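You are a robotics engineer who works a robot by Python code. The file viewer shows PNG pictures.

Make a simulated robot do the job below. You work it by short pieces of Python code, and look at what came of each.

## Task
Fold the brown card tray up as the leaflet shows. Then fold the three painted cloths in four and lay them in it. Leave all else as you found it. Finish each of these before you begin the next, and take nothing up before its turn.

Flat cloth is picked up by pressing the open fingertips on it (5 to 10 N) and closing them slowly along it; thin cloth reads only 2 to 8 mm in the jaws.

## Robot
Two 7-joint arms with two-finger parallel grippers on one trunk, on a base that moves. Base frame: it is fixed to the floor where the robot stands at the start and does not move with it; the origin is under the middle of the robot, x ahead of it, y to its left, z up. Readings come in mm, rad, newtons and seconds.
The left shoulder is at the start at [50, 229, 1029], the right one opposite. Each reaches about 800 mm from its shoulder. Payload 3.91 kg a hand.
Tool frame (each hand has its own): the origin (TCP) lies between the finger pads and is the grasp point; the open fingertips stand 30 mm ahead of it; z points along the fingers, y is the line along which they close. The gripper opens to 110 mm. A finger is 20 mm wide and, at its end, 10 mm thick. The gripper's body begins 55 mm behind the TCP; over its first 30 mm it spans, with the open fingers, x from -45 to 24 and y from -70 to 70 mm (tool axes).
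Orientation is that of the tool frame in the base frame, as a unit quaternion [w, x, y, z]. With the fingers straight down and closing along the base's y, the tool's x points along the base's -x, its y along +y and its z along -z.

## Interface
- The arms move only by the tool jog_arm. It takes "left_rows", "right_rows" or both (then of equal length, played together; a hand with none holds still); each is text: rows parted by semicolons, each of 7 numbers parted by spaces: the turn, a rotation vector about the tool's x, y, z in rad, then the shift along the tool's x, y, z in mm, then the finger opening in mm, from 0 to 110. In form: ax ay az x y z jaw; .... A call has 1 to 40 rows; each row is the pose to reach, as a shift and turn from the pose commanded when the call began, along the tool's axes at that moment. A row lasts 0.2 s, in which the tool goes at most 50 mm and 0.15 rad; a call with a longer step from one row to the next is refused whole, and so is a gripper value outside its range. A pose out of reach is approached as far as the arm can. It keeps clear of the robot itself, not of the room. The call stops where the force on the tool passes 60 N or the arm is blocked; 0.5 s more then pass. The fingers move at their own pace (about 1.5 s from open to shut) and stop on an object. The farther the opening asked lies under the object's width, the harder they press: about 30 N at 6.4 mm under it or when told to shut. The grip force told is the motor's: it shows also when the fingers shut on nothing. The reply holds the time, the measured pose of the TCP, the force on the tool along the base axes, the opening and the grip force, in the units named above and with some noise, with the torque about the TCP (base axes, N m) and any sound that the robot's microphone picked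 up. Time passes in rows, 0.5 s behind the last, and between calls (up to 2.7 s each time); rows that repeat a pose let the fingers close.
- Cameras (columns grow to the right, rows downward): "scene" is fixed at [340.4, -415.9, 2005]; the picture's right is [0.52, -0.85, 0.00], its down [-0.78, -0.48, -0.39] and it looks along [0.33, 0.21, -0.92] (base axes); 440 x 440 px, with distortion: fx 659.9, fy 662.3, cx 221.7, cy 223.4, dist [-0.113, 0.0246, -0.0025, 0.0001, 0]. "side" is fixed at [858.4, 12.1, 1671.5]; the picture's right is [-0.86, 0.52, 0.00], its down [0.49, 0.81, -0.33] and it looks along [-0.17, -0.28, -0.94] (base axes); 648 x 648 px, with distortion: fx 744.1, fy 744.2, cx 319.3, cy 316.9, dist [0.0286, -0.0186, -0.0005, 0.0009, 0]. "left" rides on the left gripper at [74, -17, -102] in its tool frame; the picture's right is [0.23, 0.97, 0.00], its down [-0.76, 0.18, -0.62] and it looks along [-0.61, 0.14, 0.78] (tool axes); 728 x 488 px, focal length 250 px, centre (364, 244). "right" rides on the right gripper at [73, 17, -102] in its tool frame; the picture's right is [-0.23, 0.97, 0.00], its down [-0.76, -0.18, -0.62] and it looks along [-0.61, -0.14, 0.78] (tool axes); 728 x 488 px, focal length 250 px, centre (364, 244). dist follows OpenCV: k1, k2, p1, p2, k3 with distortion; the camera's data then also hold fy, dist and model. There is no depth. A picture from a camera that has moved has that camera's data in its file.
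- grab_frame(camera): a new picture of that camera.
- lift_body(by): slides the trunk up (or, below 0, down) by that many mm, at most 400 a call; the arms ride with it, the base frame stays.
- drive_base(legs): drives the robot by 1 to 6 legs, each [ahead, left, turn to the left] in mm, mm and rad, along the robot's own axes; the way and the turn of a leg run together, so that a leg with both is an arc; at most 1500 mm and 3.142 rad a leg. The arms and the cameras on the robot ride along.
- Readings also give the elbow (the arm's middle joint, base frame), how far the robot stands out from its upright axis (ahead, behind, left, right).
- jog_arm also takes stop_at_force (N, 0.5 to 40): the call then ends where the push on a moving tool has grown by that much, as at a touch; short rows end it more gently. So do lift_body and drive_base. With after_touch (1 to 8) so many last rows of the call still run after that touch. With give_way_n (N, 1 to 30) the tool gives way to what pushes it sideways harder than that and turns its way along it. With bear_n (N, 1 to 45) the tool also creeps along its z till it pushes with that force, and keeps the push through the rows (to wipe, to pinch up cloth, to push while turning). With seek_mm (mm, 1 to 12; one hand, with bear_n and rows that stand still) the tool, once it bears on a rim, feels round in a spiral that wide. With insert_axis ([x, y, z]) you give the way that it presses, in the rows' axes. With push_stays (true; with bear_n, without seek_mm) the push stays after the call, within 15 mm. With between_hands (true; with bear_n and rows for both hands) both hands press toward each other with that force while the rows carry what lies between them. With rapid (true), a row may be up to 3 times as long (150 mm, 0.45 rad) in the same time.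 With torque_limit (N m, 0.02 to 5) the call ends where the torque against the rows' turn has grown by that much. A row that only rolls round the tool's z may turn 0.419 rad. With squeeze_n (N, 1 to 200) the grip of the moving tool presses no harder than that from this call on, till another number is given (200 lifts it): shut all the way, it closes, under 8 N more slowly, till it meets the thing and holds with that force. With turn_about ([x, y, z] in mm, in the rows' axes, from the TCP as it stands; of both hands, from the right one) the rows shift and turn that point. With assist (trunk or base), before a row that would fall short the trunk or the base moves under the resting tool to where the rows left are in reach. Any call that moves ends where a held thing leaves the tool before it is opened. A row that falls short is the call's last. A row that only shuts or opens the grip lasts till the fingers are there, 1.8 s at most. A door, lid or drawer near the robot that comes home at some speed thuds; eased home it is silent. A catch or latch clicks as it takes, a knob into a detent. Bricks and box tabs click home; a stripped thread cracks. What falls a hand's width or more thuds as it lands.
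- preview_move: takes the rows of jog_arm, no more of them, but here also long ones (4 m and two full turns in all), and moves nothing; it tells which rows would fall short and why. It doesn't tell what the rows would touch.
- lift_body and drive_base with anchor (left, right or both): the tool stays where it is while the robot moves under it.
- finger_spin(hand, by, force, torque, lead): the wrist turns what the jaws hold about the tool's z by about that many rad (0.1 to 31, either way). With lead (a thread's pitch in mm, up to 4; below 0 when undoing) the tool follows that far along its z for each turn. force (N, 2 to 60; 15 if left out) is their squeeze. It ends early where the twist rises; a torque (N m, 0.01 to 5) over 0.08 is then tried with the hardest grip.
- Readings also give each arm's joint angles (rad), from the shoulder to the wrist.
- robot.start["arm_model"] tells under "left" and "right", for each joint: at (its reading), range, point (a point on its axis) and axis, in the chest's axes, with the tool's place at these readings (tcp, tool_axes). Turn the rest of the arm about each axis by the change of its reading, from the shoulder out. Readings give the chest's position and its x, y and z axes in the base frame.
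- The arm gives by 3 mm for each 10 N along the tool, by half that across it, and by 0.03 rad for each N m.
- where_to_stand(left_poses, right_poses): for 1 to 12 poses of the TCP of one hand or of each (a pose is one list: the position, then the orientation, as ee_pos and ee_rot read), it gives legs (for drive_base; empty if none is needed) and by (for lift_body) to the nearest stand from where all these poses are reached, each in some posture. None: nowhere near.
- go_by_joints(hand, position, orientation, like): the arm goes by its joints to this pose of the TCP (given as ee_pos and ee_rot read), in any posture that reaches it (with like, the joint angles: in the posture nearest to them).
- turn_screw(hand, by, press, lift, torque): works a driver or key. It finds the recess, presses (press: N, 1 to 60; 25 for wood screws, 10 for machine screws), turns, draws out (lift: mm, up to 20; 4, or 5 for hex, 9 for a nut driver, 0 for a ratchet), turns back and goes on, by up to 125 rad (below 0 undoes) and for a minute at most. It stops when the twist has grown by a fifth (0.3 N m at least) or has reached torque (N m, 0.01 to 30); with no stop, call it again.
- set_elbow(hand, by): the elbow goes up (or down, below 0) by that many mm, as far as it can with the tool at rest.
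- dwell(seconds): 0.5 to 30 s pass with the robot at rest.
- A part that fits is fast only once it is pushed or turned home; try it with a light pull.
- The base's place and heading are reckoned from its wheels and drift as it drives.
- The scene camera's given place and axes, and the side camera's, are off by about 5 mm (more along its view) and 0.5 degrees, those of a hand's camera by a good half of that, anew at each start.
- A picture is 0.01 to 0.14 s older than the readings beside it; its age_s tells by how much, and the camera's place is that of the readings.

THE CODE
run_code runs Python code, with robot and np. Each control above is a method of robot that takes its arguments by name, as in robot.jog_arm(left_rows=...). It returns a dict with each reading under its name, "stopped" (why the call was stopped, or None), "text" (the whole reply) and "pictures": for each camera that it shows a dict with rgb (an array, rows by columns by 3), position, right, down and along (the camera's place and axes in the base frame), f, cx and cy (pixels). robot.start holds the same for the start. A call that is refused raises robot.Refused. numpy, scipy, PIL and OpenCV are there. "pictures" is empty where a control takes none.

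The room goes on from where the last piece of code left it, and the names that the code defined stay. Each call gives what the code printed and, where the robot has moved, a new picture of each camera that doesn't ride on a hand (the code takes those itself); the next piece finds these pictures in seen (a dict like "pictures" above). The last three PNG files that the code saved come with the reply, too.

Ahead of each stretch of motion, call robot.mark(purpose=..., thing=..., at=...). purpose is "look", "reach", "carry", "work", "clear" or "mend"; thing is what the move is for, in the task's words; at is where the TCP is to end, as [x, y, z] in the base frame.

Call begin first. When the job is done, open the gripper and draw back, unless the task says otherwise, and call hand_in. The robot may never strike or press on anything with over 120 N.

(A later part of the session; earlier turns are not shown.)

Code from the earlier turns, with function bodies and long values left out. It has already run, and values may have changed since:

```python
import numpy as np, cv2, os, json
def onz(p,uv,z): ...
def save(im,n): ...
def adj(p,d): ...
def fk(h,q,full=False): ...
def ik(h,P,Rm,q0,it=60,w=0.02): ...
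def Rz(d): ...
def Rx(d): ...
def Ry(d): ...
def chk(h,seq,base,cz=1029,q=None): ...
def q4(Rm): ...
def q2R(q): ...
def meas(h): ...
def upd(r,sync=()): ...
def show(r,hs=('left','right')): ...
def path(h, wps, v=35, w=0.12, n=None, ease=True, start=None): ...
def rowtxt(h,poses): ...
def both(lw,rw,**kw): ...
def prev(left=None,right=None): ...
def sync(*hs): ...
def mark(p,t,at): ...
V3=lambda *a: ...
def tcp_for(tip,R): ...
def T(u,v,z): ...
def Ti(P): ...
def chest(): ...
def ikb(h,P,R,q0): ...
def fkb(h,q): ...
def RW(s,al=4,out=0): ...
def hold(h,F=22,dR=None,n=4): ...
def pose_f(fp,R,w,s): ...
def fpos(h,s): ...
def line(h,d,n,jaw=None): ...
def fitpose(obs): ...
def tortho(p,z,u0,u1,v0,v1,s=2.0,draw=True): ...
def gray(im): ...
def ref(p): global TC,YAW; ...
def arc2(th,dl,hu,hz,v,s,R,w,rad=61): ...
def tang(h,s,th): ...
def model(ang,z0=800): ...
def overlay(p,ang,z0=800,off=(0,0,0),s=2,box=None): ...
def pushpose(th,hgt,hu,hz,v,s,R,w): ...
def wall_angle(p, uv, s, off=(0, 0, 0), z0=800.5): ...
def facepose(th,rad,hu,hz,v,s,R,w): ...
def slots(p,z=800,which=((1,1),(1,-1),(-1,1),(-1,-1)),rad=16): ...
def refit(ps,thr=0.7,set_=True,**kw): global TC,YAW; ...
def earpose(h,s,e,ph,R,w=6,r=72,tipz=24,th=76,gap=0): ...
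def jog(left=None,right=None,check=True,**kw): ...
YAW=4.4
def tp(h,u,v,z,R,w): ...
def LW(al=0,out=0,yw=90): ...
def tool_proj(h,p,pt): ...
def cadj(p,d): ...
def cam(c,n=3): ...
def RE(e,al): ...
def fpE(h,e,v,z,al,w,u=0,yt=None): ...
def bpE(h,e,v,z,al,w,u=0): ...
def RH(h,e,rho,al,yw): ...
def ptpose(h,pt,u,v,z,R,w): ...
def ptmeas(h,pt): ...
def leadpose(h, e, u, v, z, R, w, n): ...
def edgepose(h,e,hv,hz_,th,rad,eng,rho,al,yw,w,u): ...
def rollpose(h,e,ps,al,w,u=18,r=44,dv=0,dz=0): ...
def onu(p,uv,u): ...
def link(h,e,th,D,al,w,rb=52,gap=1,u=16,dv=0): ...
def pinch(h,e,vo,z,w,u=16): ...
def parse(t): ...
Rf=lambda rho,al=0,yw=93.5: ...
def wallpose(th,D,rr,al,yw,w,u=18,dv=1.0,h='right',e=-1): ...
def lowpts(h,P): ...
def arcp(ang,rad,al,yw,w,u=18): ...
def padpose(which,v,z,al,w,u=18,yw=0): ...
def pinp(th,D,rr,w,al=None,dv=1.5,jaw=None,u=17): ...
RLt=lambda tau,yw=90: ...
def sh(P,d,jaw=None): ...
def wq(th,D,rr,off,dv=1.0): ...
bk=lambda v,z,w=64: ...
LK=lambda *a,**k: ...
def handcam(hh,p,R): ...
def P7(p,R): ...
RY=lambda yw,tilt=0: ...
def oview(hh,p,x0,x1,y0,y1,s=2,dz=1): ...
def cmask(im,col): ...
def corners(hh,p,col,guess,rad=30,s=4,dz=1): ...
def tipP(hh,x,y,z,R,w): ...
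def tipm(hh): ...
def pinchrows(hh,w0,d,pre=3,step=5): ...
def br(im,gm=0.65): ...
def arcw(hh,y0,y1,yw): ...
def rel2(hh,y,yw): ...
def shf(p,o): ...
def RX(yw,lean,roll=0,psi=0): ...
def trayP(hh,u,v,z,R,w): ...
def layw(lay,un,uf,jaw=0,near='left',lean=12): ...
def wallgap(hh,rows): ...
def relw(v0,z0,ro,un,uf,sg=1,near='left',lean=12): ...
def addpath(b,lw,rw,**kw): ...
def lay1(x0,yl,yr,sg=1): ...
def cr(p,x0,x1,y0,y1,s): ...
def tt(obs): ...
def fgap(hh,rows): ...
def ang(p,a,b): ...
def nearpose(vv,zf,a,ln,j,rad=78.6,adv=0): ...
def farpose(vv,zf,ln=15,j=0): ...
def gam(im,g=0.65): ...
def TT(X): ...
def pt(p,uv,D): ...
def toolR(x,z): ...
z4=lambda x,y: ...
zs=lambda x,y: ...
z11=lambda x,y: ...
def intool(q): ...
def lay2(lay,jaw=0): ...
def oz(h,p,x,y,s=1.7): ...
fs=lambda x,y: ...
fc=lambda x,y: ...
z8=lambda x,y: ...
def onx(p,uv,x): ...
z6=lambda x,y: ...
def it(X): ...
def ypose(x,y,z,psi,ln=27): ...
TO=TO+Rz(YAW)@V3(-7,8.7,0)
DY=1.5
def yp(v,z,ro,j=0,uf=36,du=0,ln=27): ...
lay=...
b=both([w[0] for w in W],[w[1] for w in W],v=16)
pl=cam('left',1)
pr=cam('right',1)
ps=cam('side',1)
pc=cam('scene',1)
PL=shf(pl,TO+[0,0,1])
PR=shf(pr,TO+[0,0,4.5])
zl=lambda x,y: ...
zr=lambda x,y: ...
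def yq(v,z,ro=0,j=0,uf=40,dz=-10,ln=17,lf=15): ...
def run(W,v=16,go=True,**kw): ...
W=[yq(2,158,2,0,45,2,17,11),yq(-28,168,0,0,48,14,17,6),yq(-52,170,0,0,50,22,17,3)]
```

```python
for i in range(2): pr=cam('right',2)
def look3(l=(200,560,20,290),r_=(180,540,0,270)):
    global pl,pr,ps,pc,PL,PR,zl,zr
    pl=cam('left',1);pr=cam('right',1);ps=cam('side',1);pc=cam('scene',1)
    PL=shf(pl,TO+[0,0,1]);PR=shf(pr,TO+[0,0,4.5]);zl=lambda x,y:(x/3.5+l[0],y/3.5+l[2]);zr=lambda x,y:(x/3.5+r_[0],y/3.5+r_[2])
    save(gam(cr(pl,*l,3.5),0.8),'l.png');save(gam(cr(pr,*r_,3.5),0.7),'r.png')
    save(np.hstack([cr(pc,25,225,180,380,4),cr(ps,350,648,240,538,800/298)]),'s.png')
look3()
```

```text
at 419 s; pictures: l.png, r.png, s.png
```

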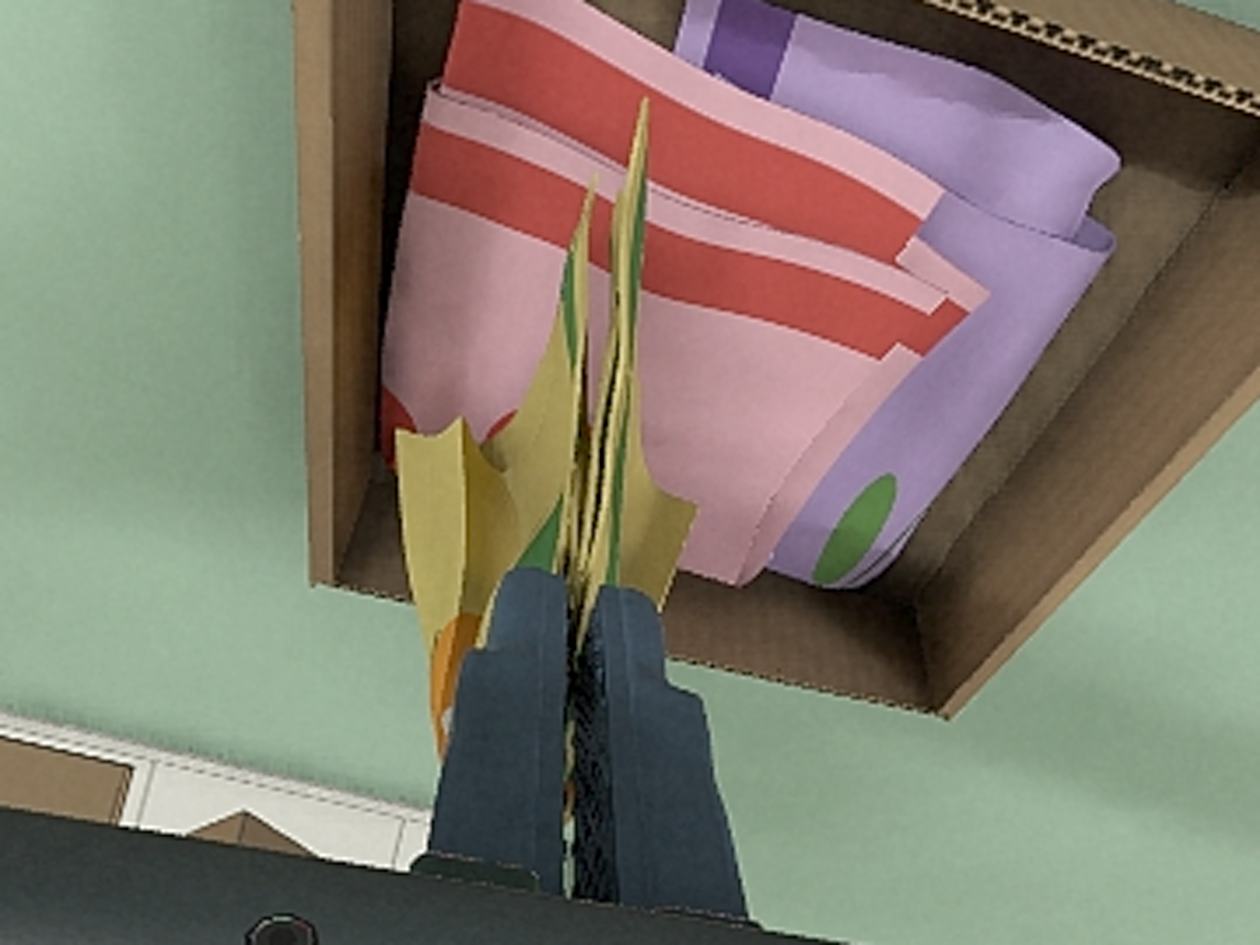

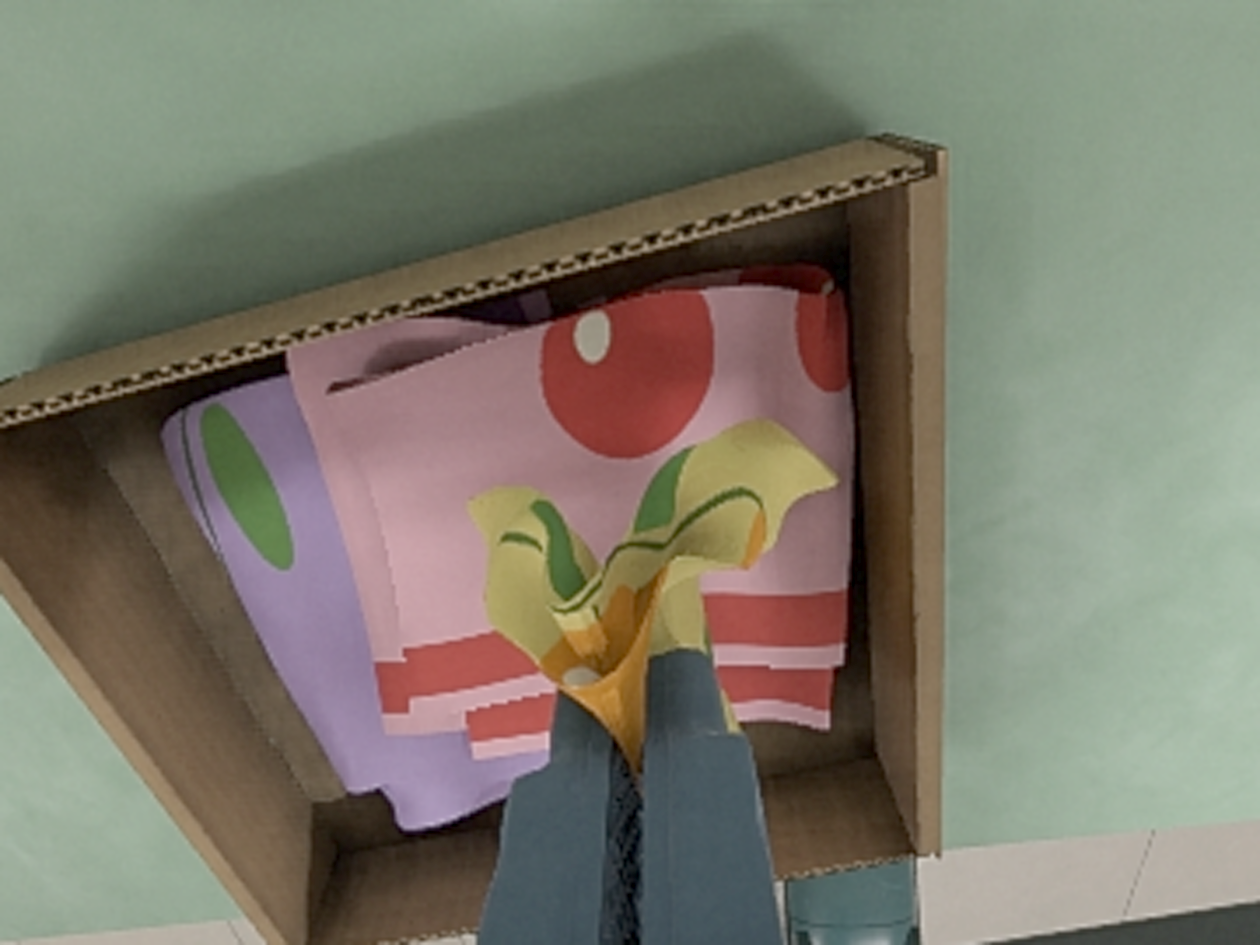

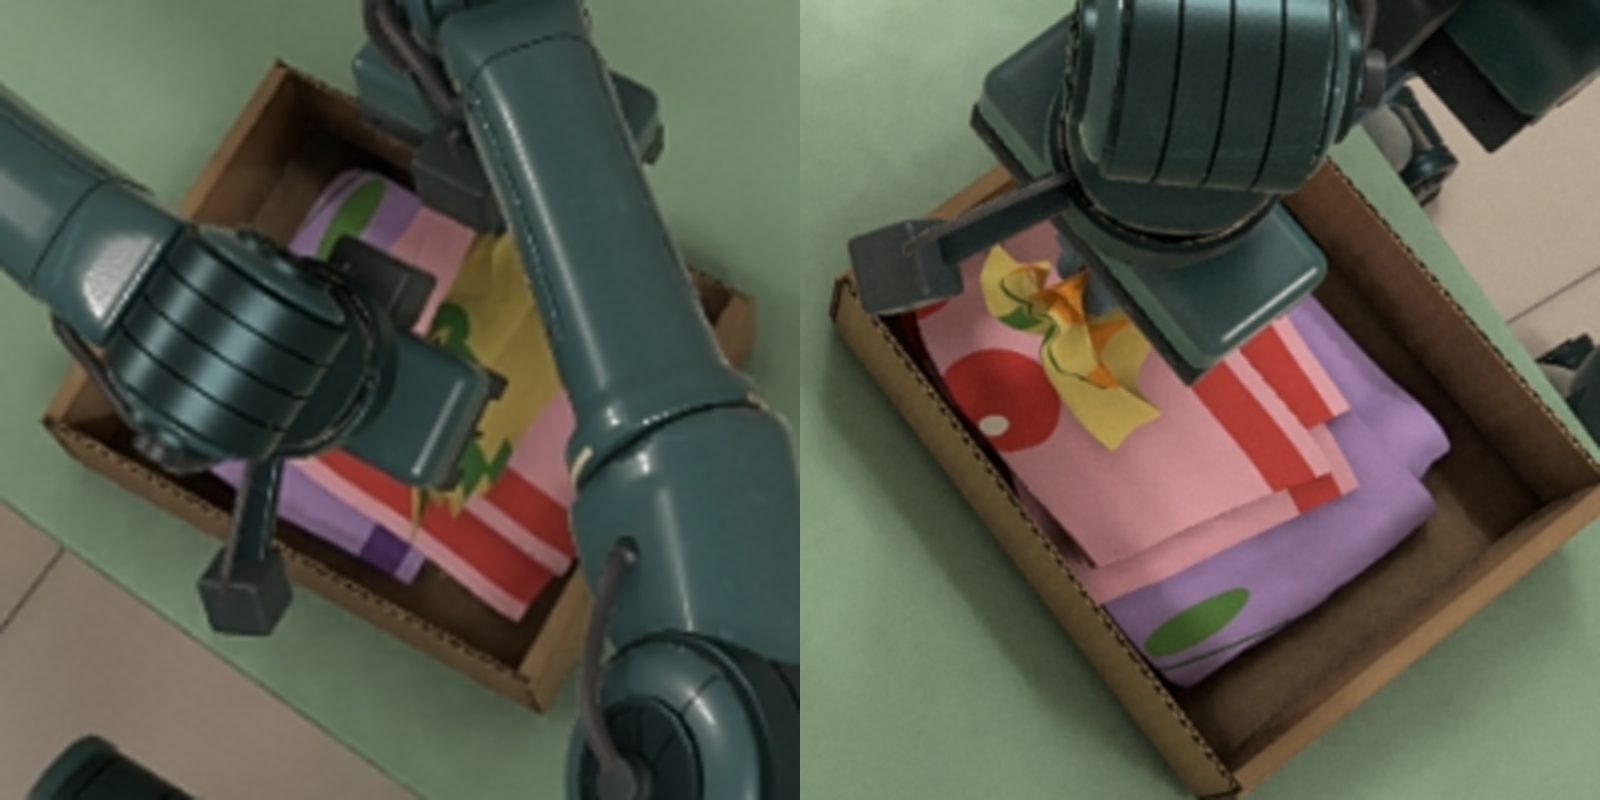

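```python
print('+v tip',tt([(PR,zr(468,505)),(ps,fs(1112,450))]),'crease',tt([(PL,zl(696,503)),(ps,fs(1160,413))]))
print('-v tip',tt([(PR,zr(838,482)),(PL,zl(396,429))]),tt([(PR,zr(838,482)),(ps,fs(1000,245))]))
print('near corners',tt([(PL,zl(645,97)),(pc,fc(415,537))]),tt([(PL,zl(594,175)),(pc,fc(458,517))]),tt([(PL,zl(594,175)),(pc,fc(480,495))]))
```

```text
+v tip (array([53.6, -5. , 56.1]), [0.4, 0.4]) crease (array([29.8, -5.2, 62.4]), [0.0, 0.0])
-v tip (array([  37.7, -102.6,   52.9]), [0.9, 0.9]) (array([  25.7, -108.2,   21.6]), [0.1, 0.1])
near corners (array([-70.3, -54. ,  72.6]), [0.4, 0.4]) (array([-49.1, -61. ,  56.9]), [1.4, 1.4]) (array([-29.9, -56.6,  13.7]), [2.3, 2.3])
at 419 s; pictures: none, as the robot has not moved
```

```python
def yq(v,z,ro=0,j=0,uf=40,dz=-10,ln=17,lf=15,sp=85):
    out=[];du=np.sqrt(sp**2-dz**2)
    for hh,u,zz,R in(('left',uf-du,z+dz,RX(0,ln,-ro,YAW+DY)),('right',uf,z,RX(-180,-lf,-ro,YAW+DY))):
        q=Rz(DY)@V3(u,v,0);out.append(trayP(hh,q[0],q[1],zz,R,j))
    return out
W=[yq(-80,168,0,0,54,22,17,3),yq(-102,158,0,0,56,22,17,3),yq(-101,135,0,0,56,22,17,3),yq(-94,123,0,0,56,22,17,3),yq(-74,127,1,0,55,20,17,3),yq(-50,130,2,0,52,18,17,4),yq(-22,127,4,0,48,14,17,6),yq(2,120,6,0,44,10,17,7)]
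mark('carry','yellow cloth',yq(84,36,6,0,32)[1][0])
r=run(W,v=14)
look3(l=(150,510,20,290),r_=(220,580,0,270))
```

```text
16 [(np.float64(136.1), np.float64(80.2)), (np.float64(133.9), np.float64(62.6))]
t=422.0 stop=None ["left joints allow a turn about the tool's z of: [1.571, -4.363]", "right joints allow a turn about the tool's z of: [2.269, -4.014]", 'stops so far: 1, the hardest at 68 N']
  left p=[522.1, -33.7, 959.9] F=[-0.5, -0.2, -0.6] T=[0.03, -0.09, 0.0] w=4.2 g=9.8 q=[1.91, 0.47, -1.52, 2.11, -1.52, 1.55, -1.36]
  right p=[618.7, -23.9, 954.9] F=[0.2, -0.1, 0.0] T=[0.04, 0.03, -0.04] w=3.1 g=29.6 q=[2.12, -0.13, -2.08, 1.1, -0.78, 1.53, 0.9]
at 422 s; pictures: scene, side, l.png, r.png, s.png
```

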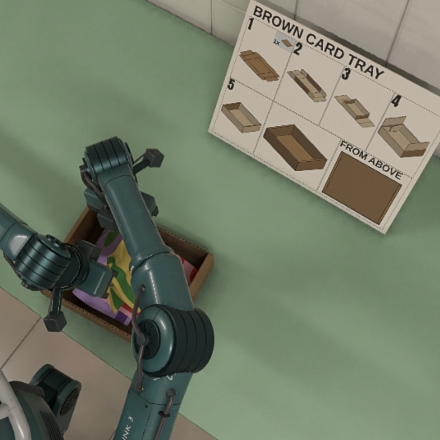

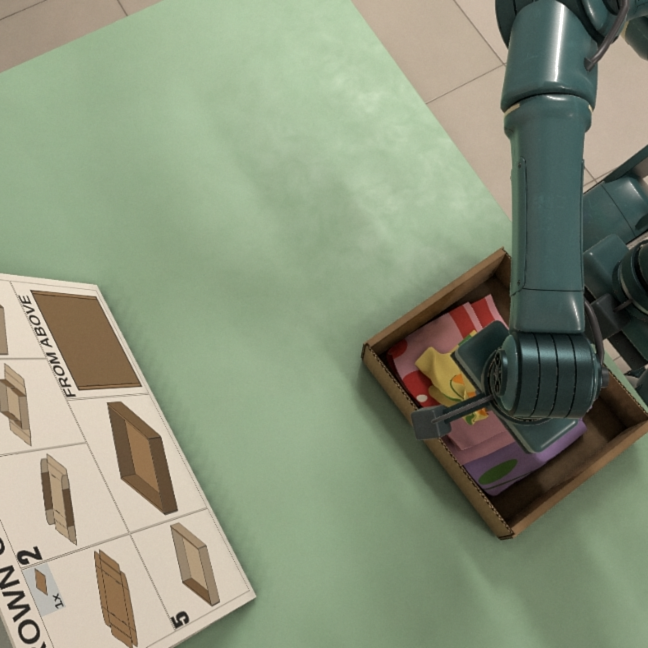

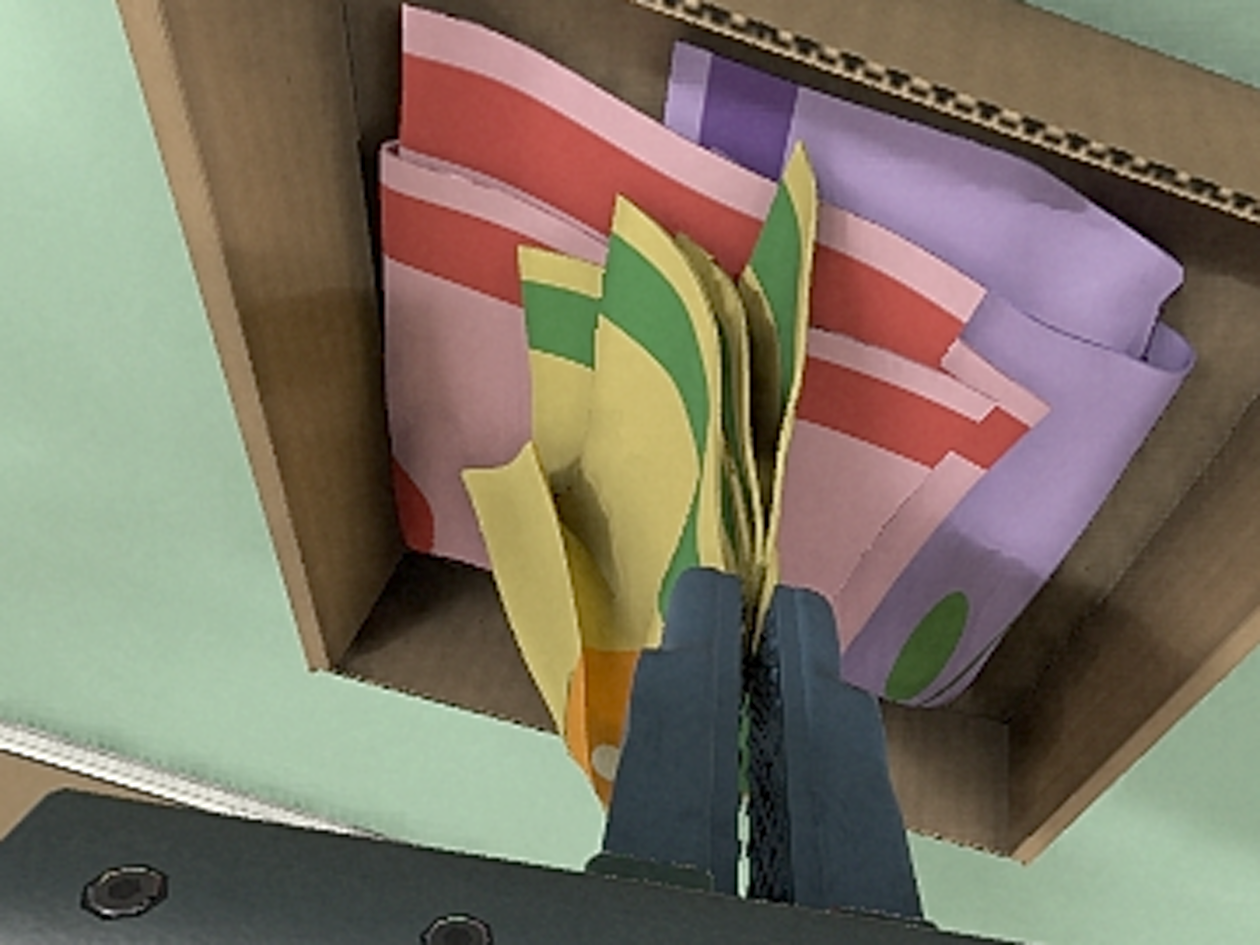

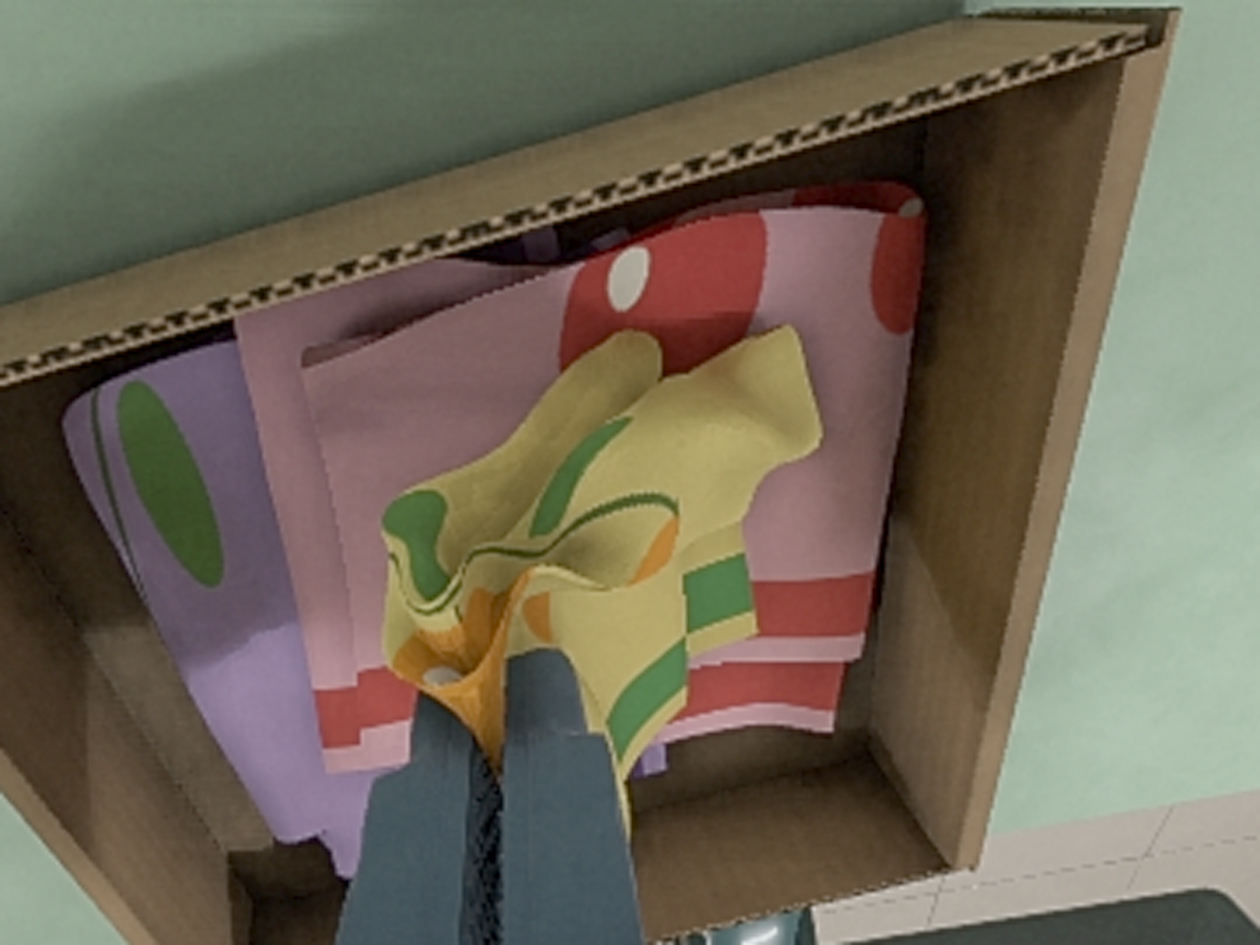

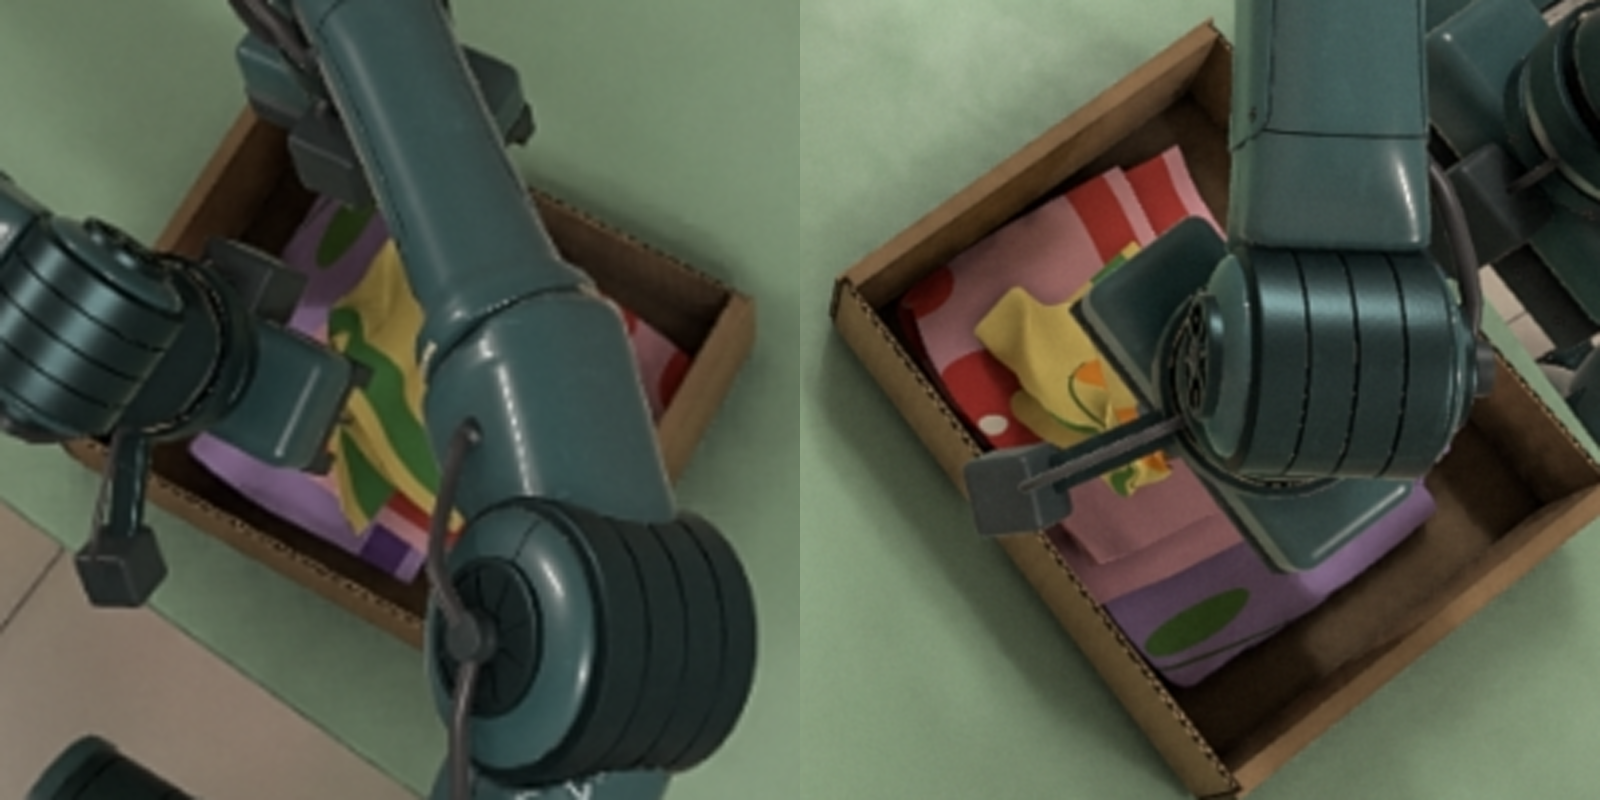

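```python
print('A+',tt([(PL,zl(799,141)),(pc,fc(362,533))]),'A-',tt([(PL,zl(618,194)),(PR,zr(686,705))]),'B-',tt([(PL,zl(519,247)),(PR,zr(755,635))]))
for z in(12,20,30): print(z,[np.round(Ti(onz(PL,zl(*xy),800+z)),1)[:2].tolist() for xy in[(799,141),(680,234),(618,194),(519,247)]])
print('bottom tip',tt([(PR,zr(645,332)),(ps,fs(1012,405))]),'top tip',tt([(PR,zr(792,326)),(ps,fs(975,328))]),tt([(PR,zr(820,440)),(ps,fs(1017,287))]),tt([(PR,zr(820,440)),(PL,zl(463,468))]))
```

```text
A+ (array([-68.9, -13.9,   8.6]), [0.3, 0.3]) A- (array([-46.4, -52.5,  10.6]), [0.7, 0.7]) B- (array([-26.6, -75.5,  10.2]), [0.5, 0.5])
12 [[-69.8, -13.7], [-43.2, -35.7], [-47.1, -51.4], [-27.6, -74.4]]
20 [[-72.5, -13.4], [-46.9, -34.6], [-50.7, -49.9], [-31.9, -72.0]]
30 [[-75.9, -13.1], [-51.5, -33.4], [-55.1, -47.9], [-37.2, -69.0]]
bottom tip (array([ 65.8, -48.1,  16.7]), [0.2, 0.2]) top tip (array([ 54.8, -86.8,   5.3]), [0.7, 0.7]) (array([ 32.3, -88.7,  21.2]), [0.7, 0.7]) (array([ 34.5, -86.6,  24.5]), [1.0, 1.0])
at 422 s; pictures: none, as the robot has not moved
```

```python
def yz(nv,nz,fv,fz,uf,ro,j=0,ln=17,lf=12,sp=85):
    du=np.sqrt(sp**2-(nv-fv)**2-(nz-fz)**2);out=[]
    for hh,u,v,zz,R in(('left',uf-du,nv,nz,RX(0,ln,-ro,YAW+DY)),('right',uf,fv,fz,RX(-180,-lf,-ro,YAW+DY))):
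        q=Rz(DY)@V3(u,v,0);out.append(trayP(hh,q[0],q[1],zz,R,j))
    return out
W=[yz(-24,128,-10,124,45,6,lf=8),yz(-17,118,-5,123,44,7,lf=9),yz(4,103,10,115,42,8,lf=10),yz(31,80,33,99,39,9,lf=11),yz(57,56,57,74,36,9,ln=16),yz(76,37,75,50,34,8,ln=15),yz(87,27,85,37,33,7,ln=15)]
run(W,v=16,go=False)
r=run(W,v=16)
look3(l=(100,460,0,270),r_=(280,640,0,270))
```

```text
13 [(np.float64(32.5), np.float64(13.0)), (np.float64(45.0), np.float64(14.0))]
every row is in reach
13 [(np.float64(32.5), np.float64(13.0)), (np.float64(45.0), np.float64(14.0))]
t=425.1 stop=None ["left joints allow a turn about the tool's z of: [1.571, -4.538]", "right joints allow a turn about the tool's z of: [1.92, -4.014]", 'stops so far: 1, the hardest at 68 N']
  left p=[504.2, 50.6, 857.4] F=[-0.1, -0.5, 0.3] T=[-0.02, -0.09, -0.01] w=4.3 g=10.6 q=[1.73, 0.81, -1.7, 2.38, -1.79, 1.38, -1.42]
  right p=[602.0, 58.0, 871.1] F=[0.2, 0.0, 0.2] T=[0.01, 0.03, -0.03] w=3.1 g=29.8 q=[1.83, -0.41, -2.03, 0.74, -0.89, 1.62, 0.94]
at 425 s; pictures: scene, side, l.png, r.png, s.png
```

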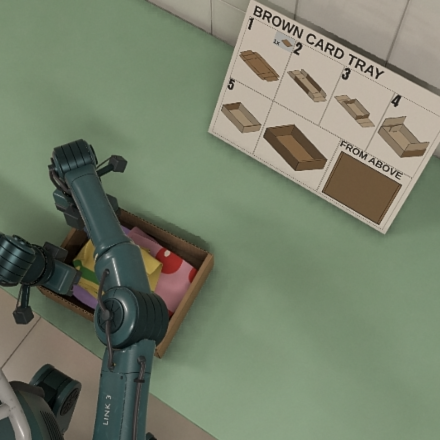

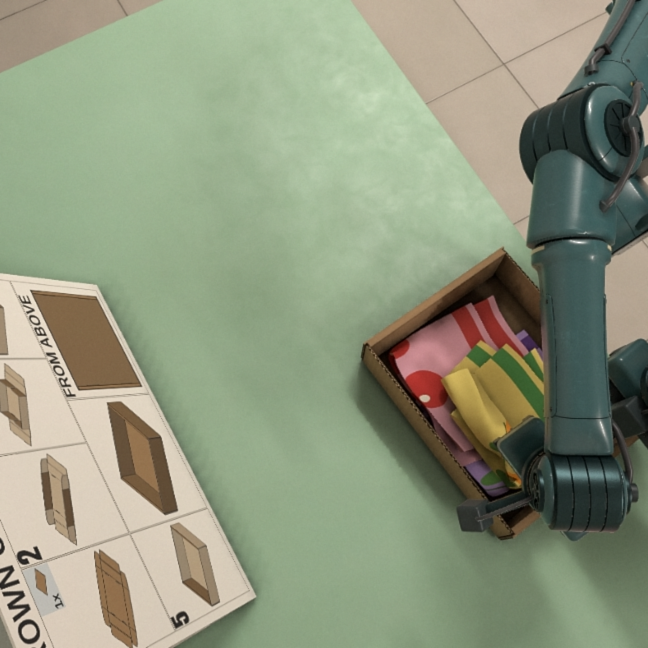

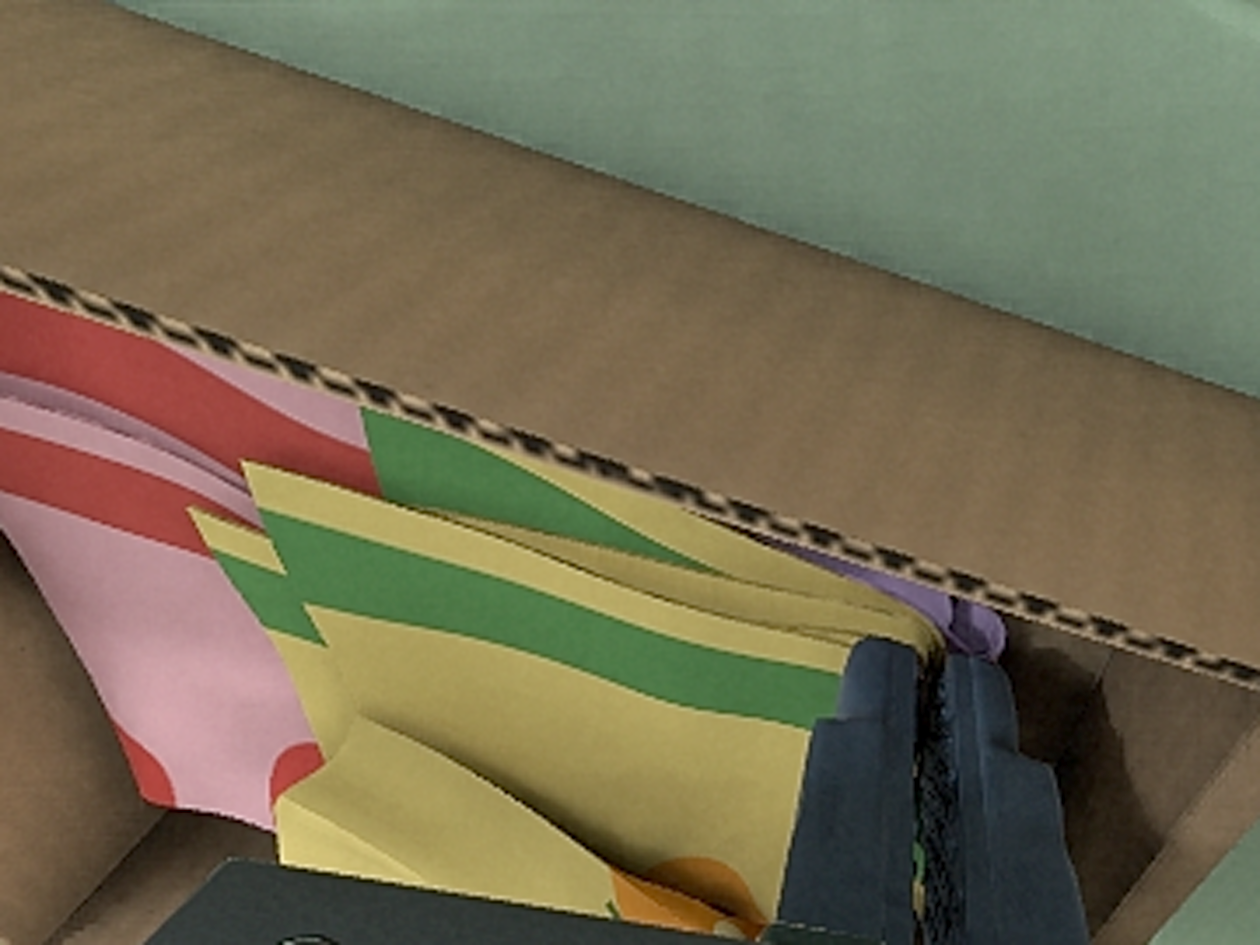

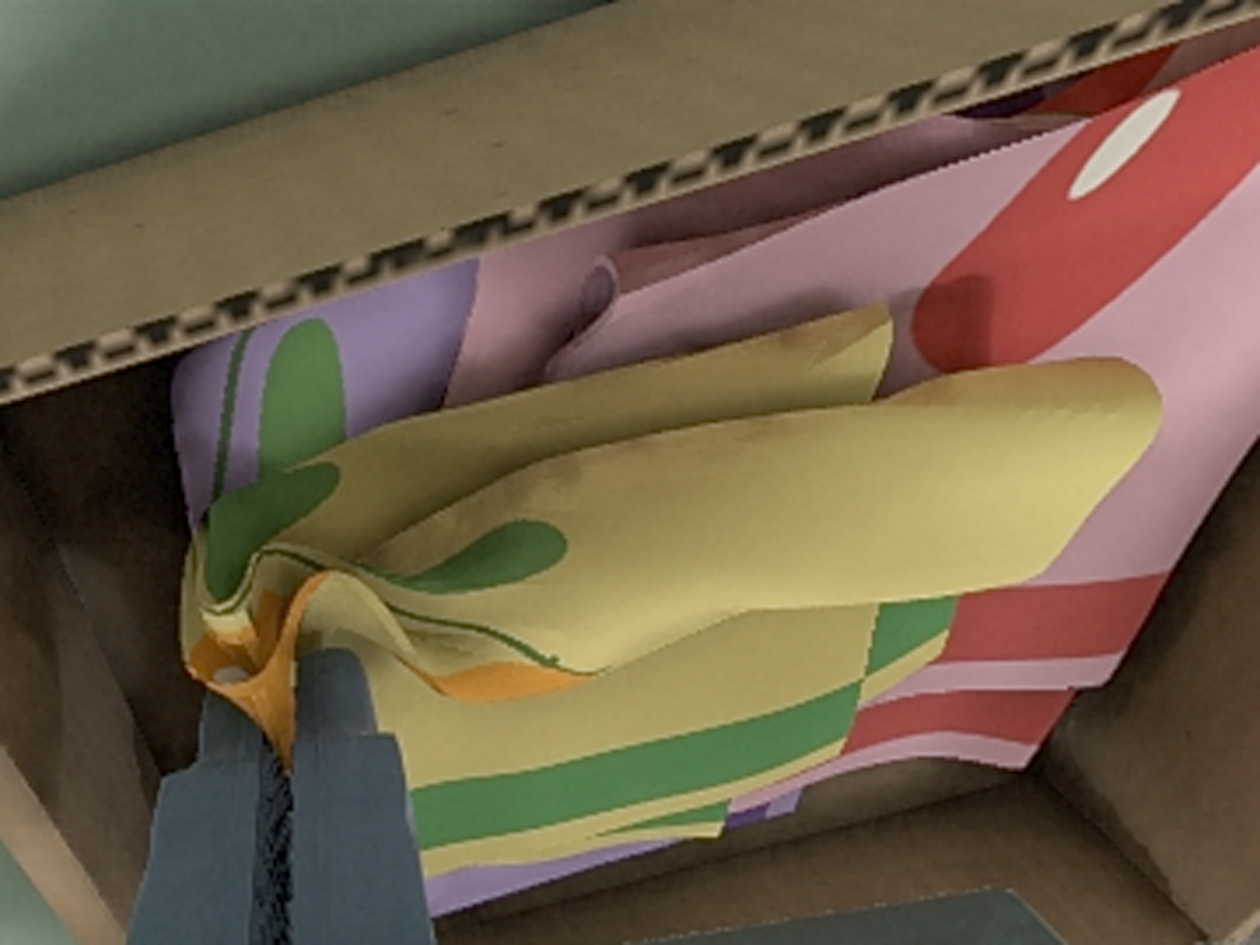

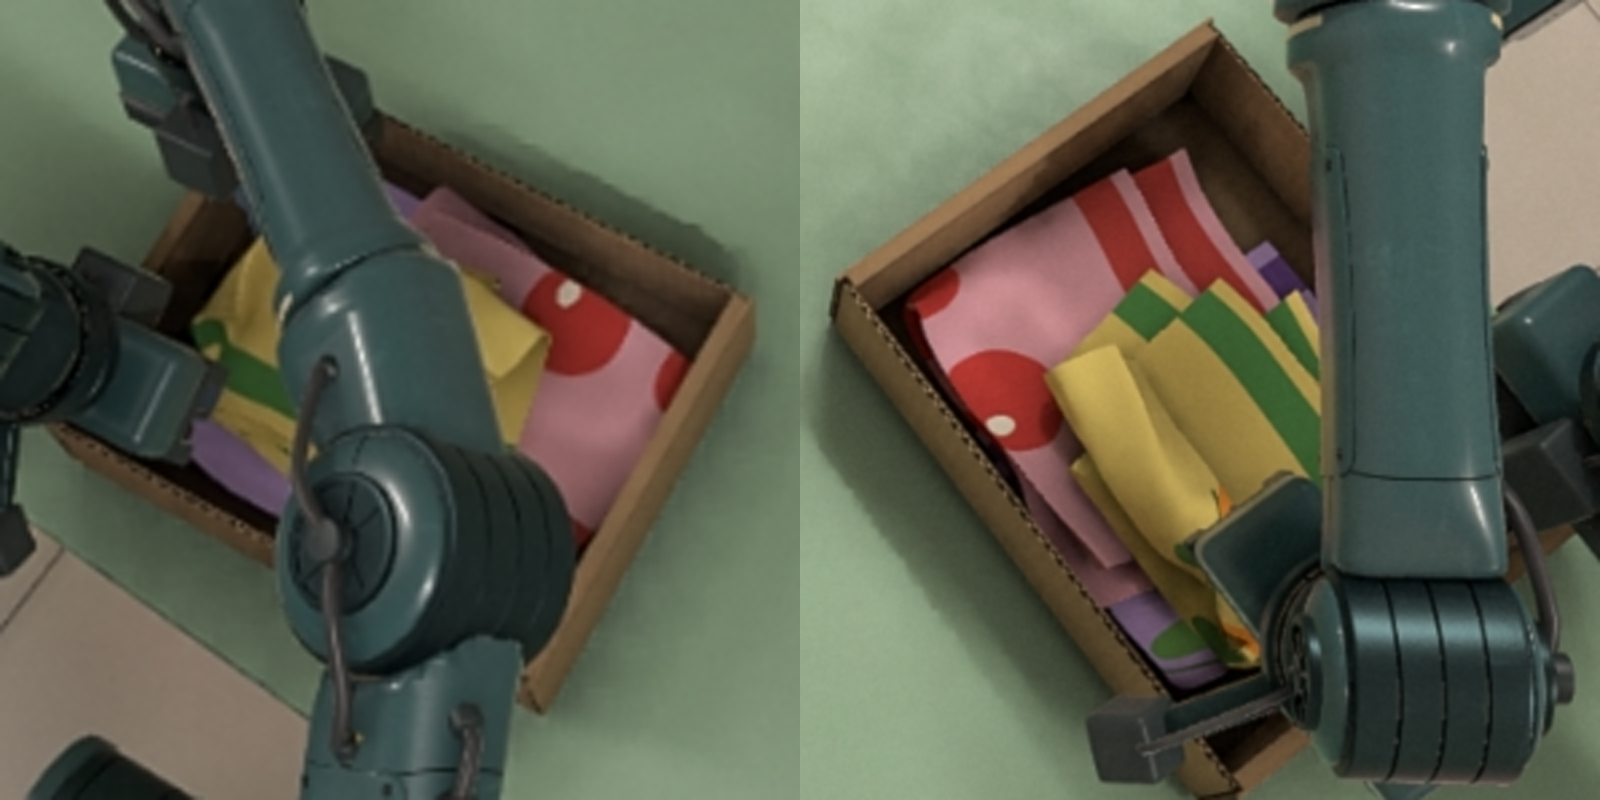

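```python
W=[yz(87,28,85,38,33,6,14,ln=15),yz(88,33,86,43,33,5,24,ln=15),yz(89,50,87,60,34,3,27,ln=15,sp=87),yz(89,76,87,84,36,1,28,ln=15,sp=90),yz(88,104,84,110,38,0,28,ln=15,sp=94)]
b=dict(left=[w[0] for w in W],right=[w[1] for w in W])
print([ (wallgap(h,b[h]),fgap(h,b[h])) for h in b])
mark('clear','yellow cloth',W[-1][1][0])
r=jog(**b)
look3(l=(100,460,0,270),r_=(280,640,0,270))
```

```text
[(np.float64(34.3), np.float64(2.1)), (np.float64(46.7), np.float64(2.5))]
t=426.5 stop=None ["left joints allow a turn about the tool's z of: [1.571, -4.363]", "right joints allow a turn about the tool's z of: [2.094, -4.014]", 'stops so far: 1, the hardest at 68 N']
  left p=[499.7, 47.3, 933.9] F=[-0.6, -0.6, -0.7] T=[0.08, -0.08, 0.0] w=27.0 g=0.0 q=[1.9, 0.7, -1.57, 2.3, -1.5, 1.6, -1.44]
  right p=[607.0, 54.7, 944.6] F=[0.3, 0.2, -0.1] T=[-0.04, 0.03, -0.01] w=27.4 g=0.1 q=[1.95, -0.32, -1.91, 0.77, -0.83, 1.66, 0.91]
at 426 s; pictures: scene, side, l.png, r.png, s.png
```

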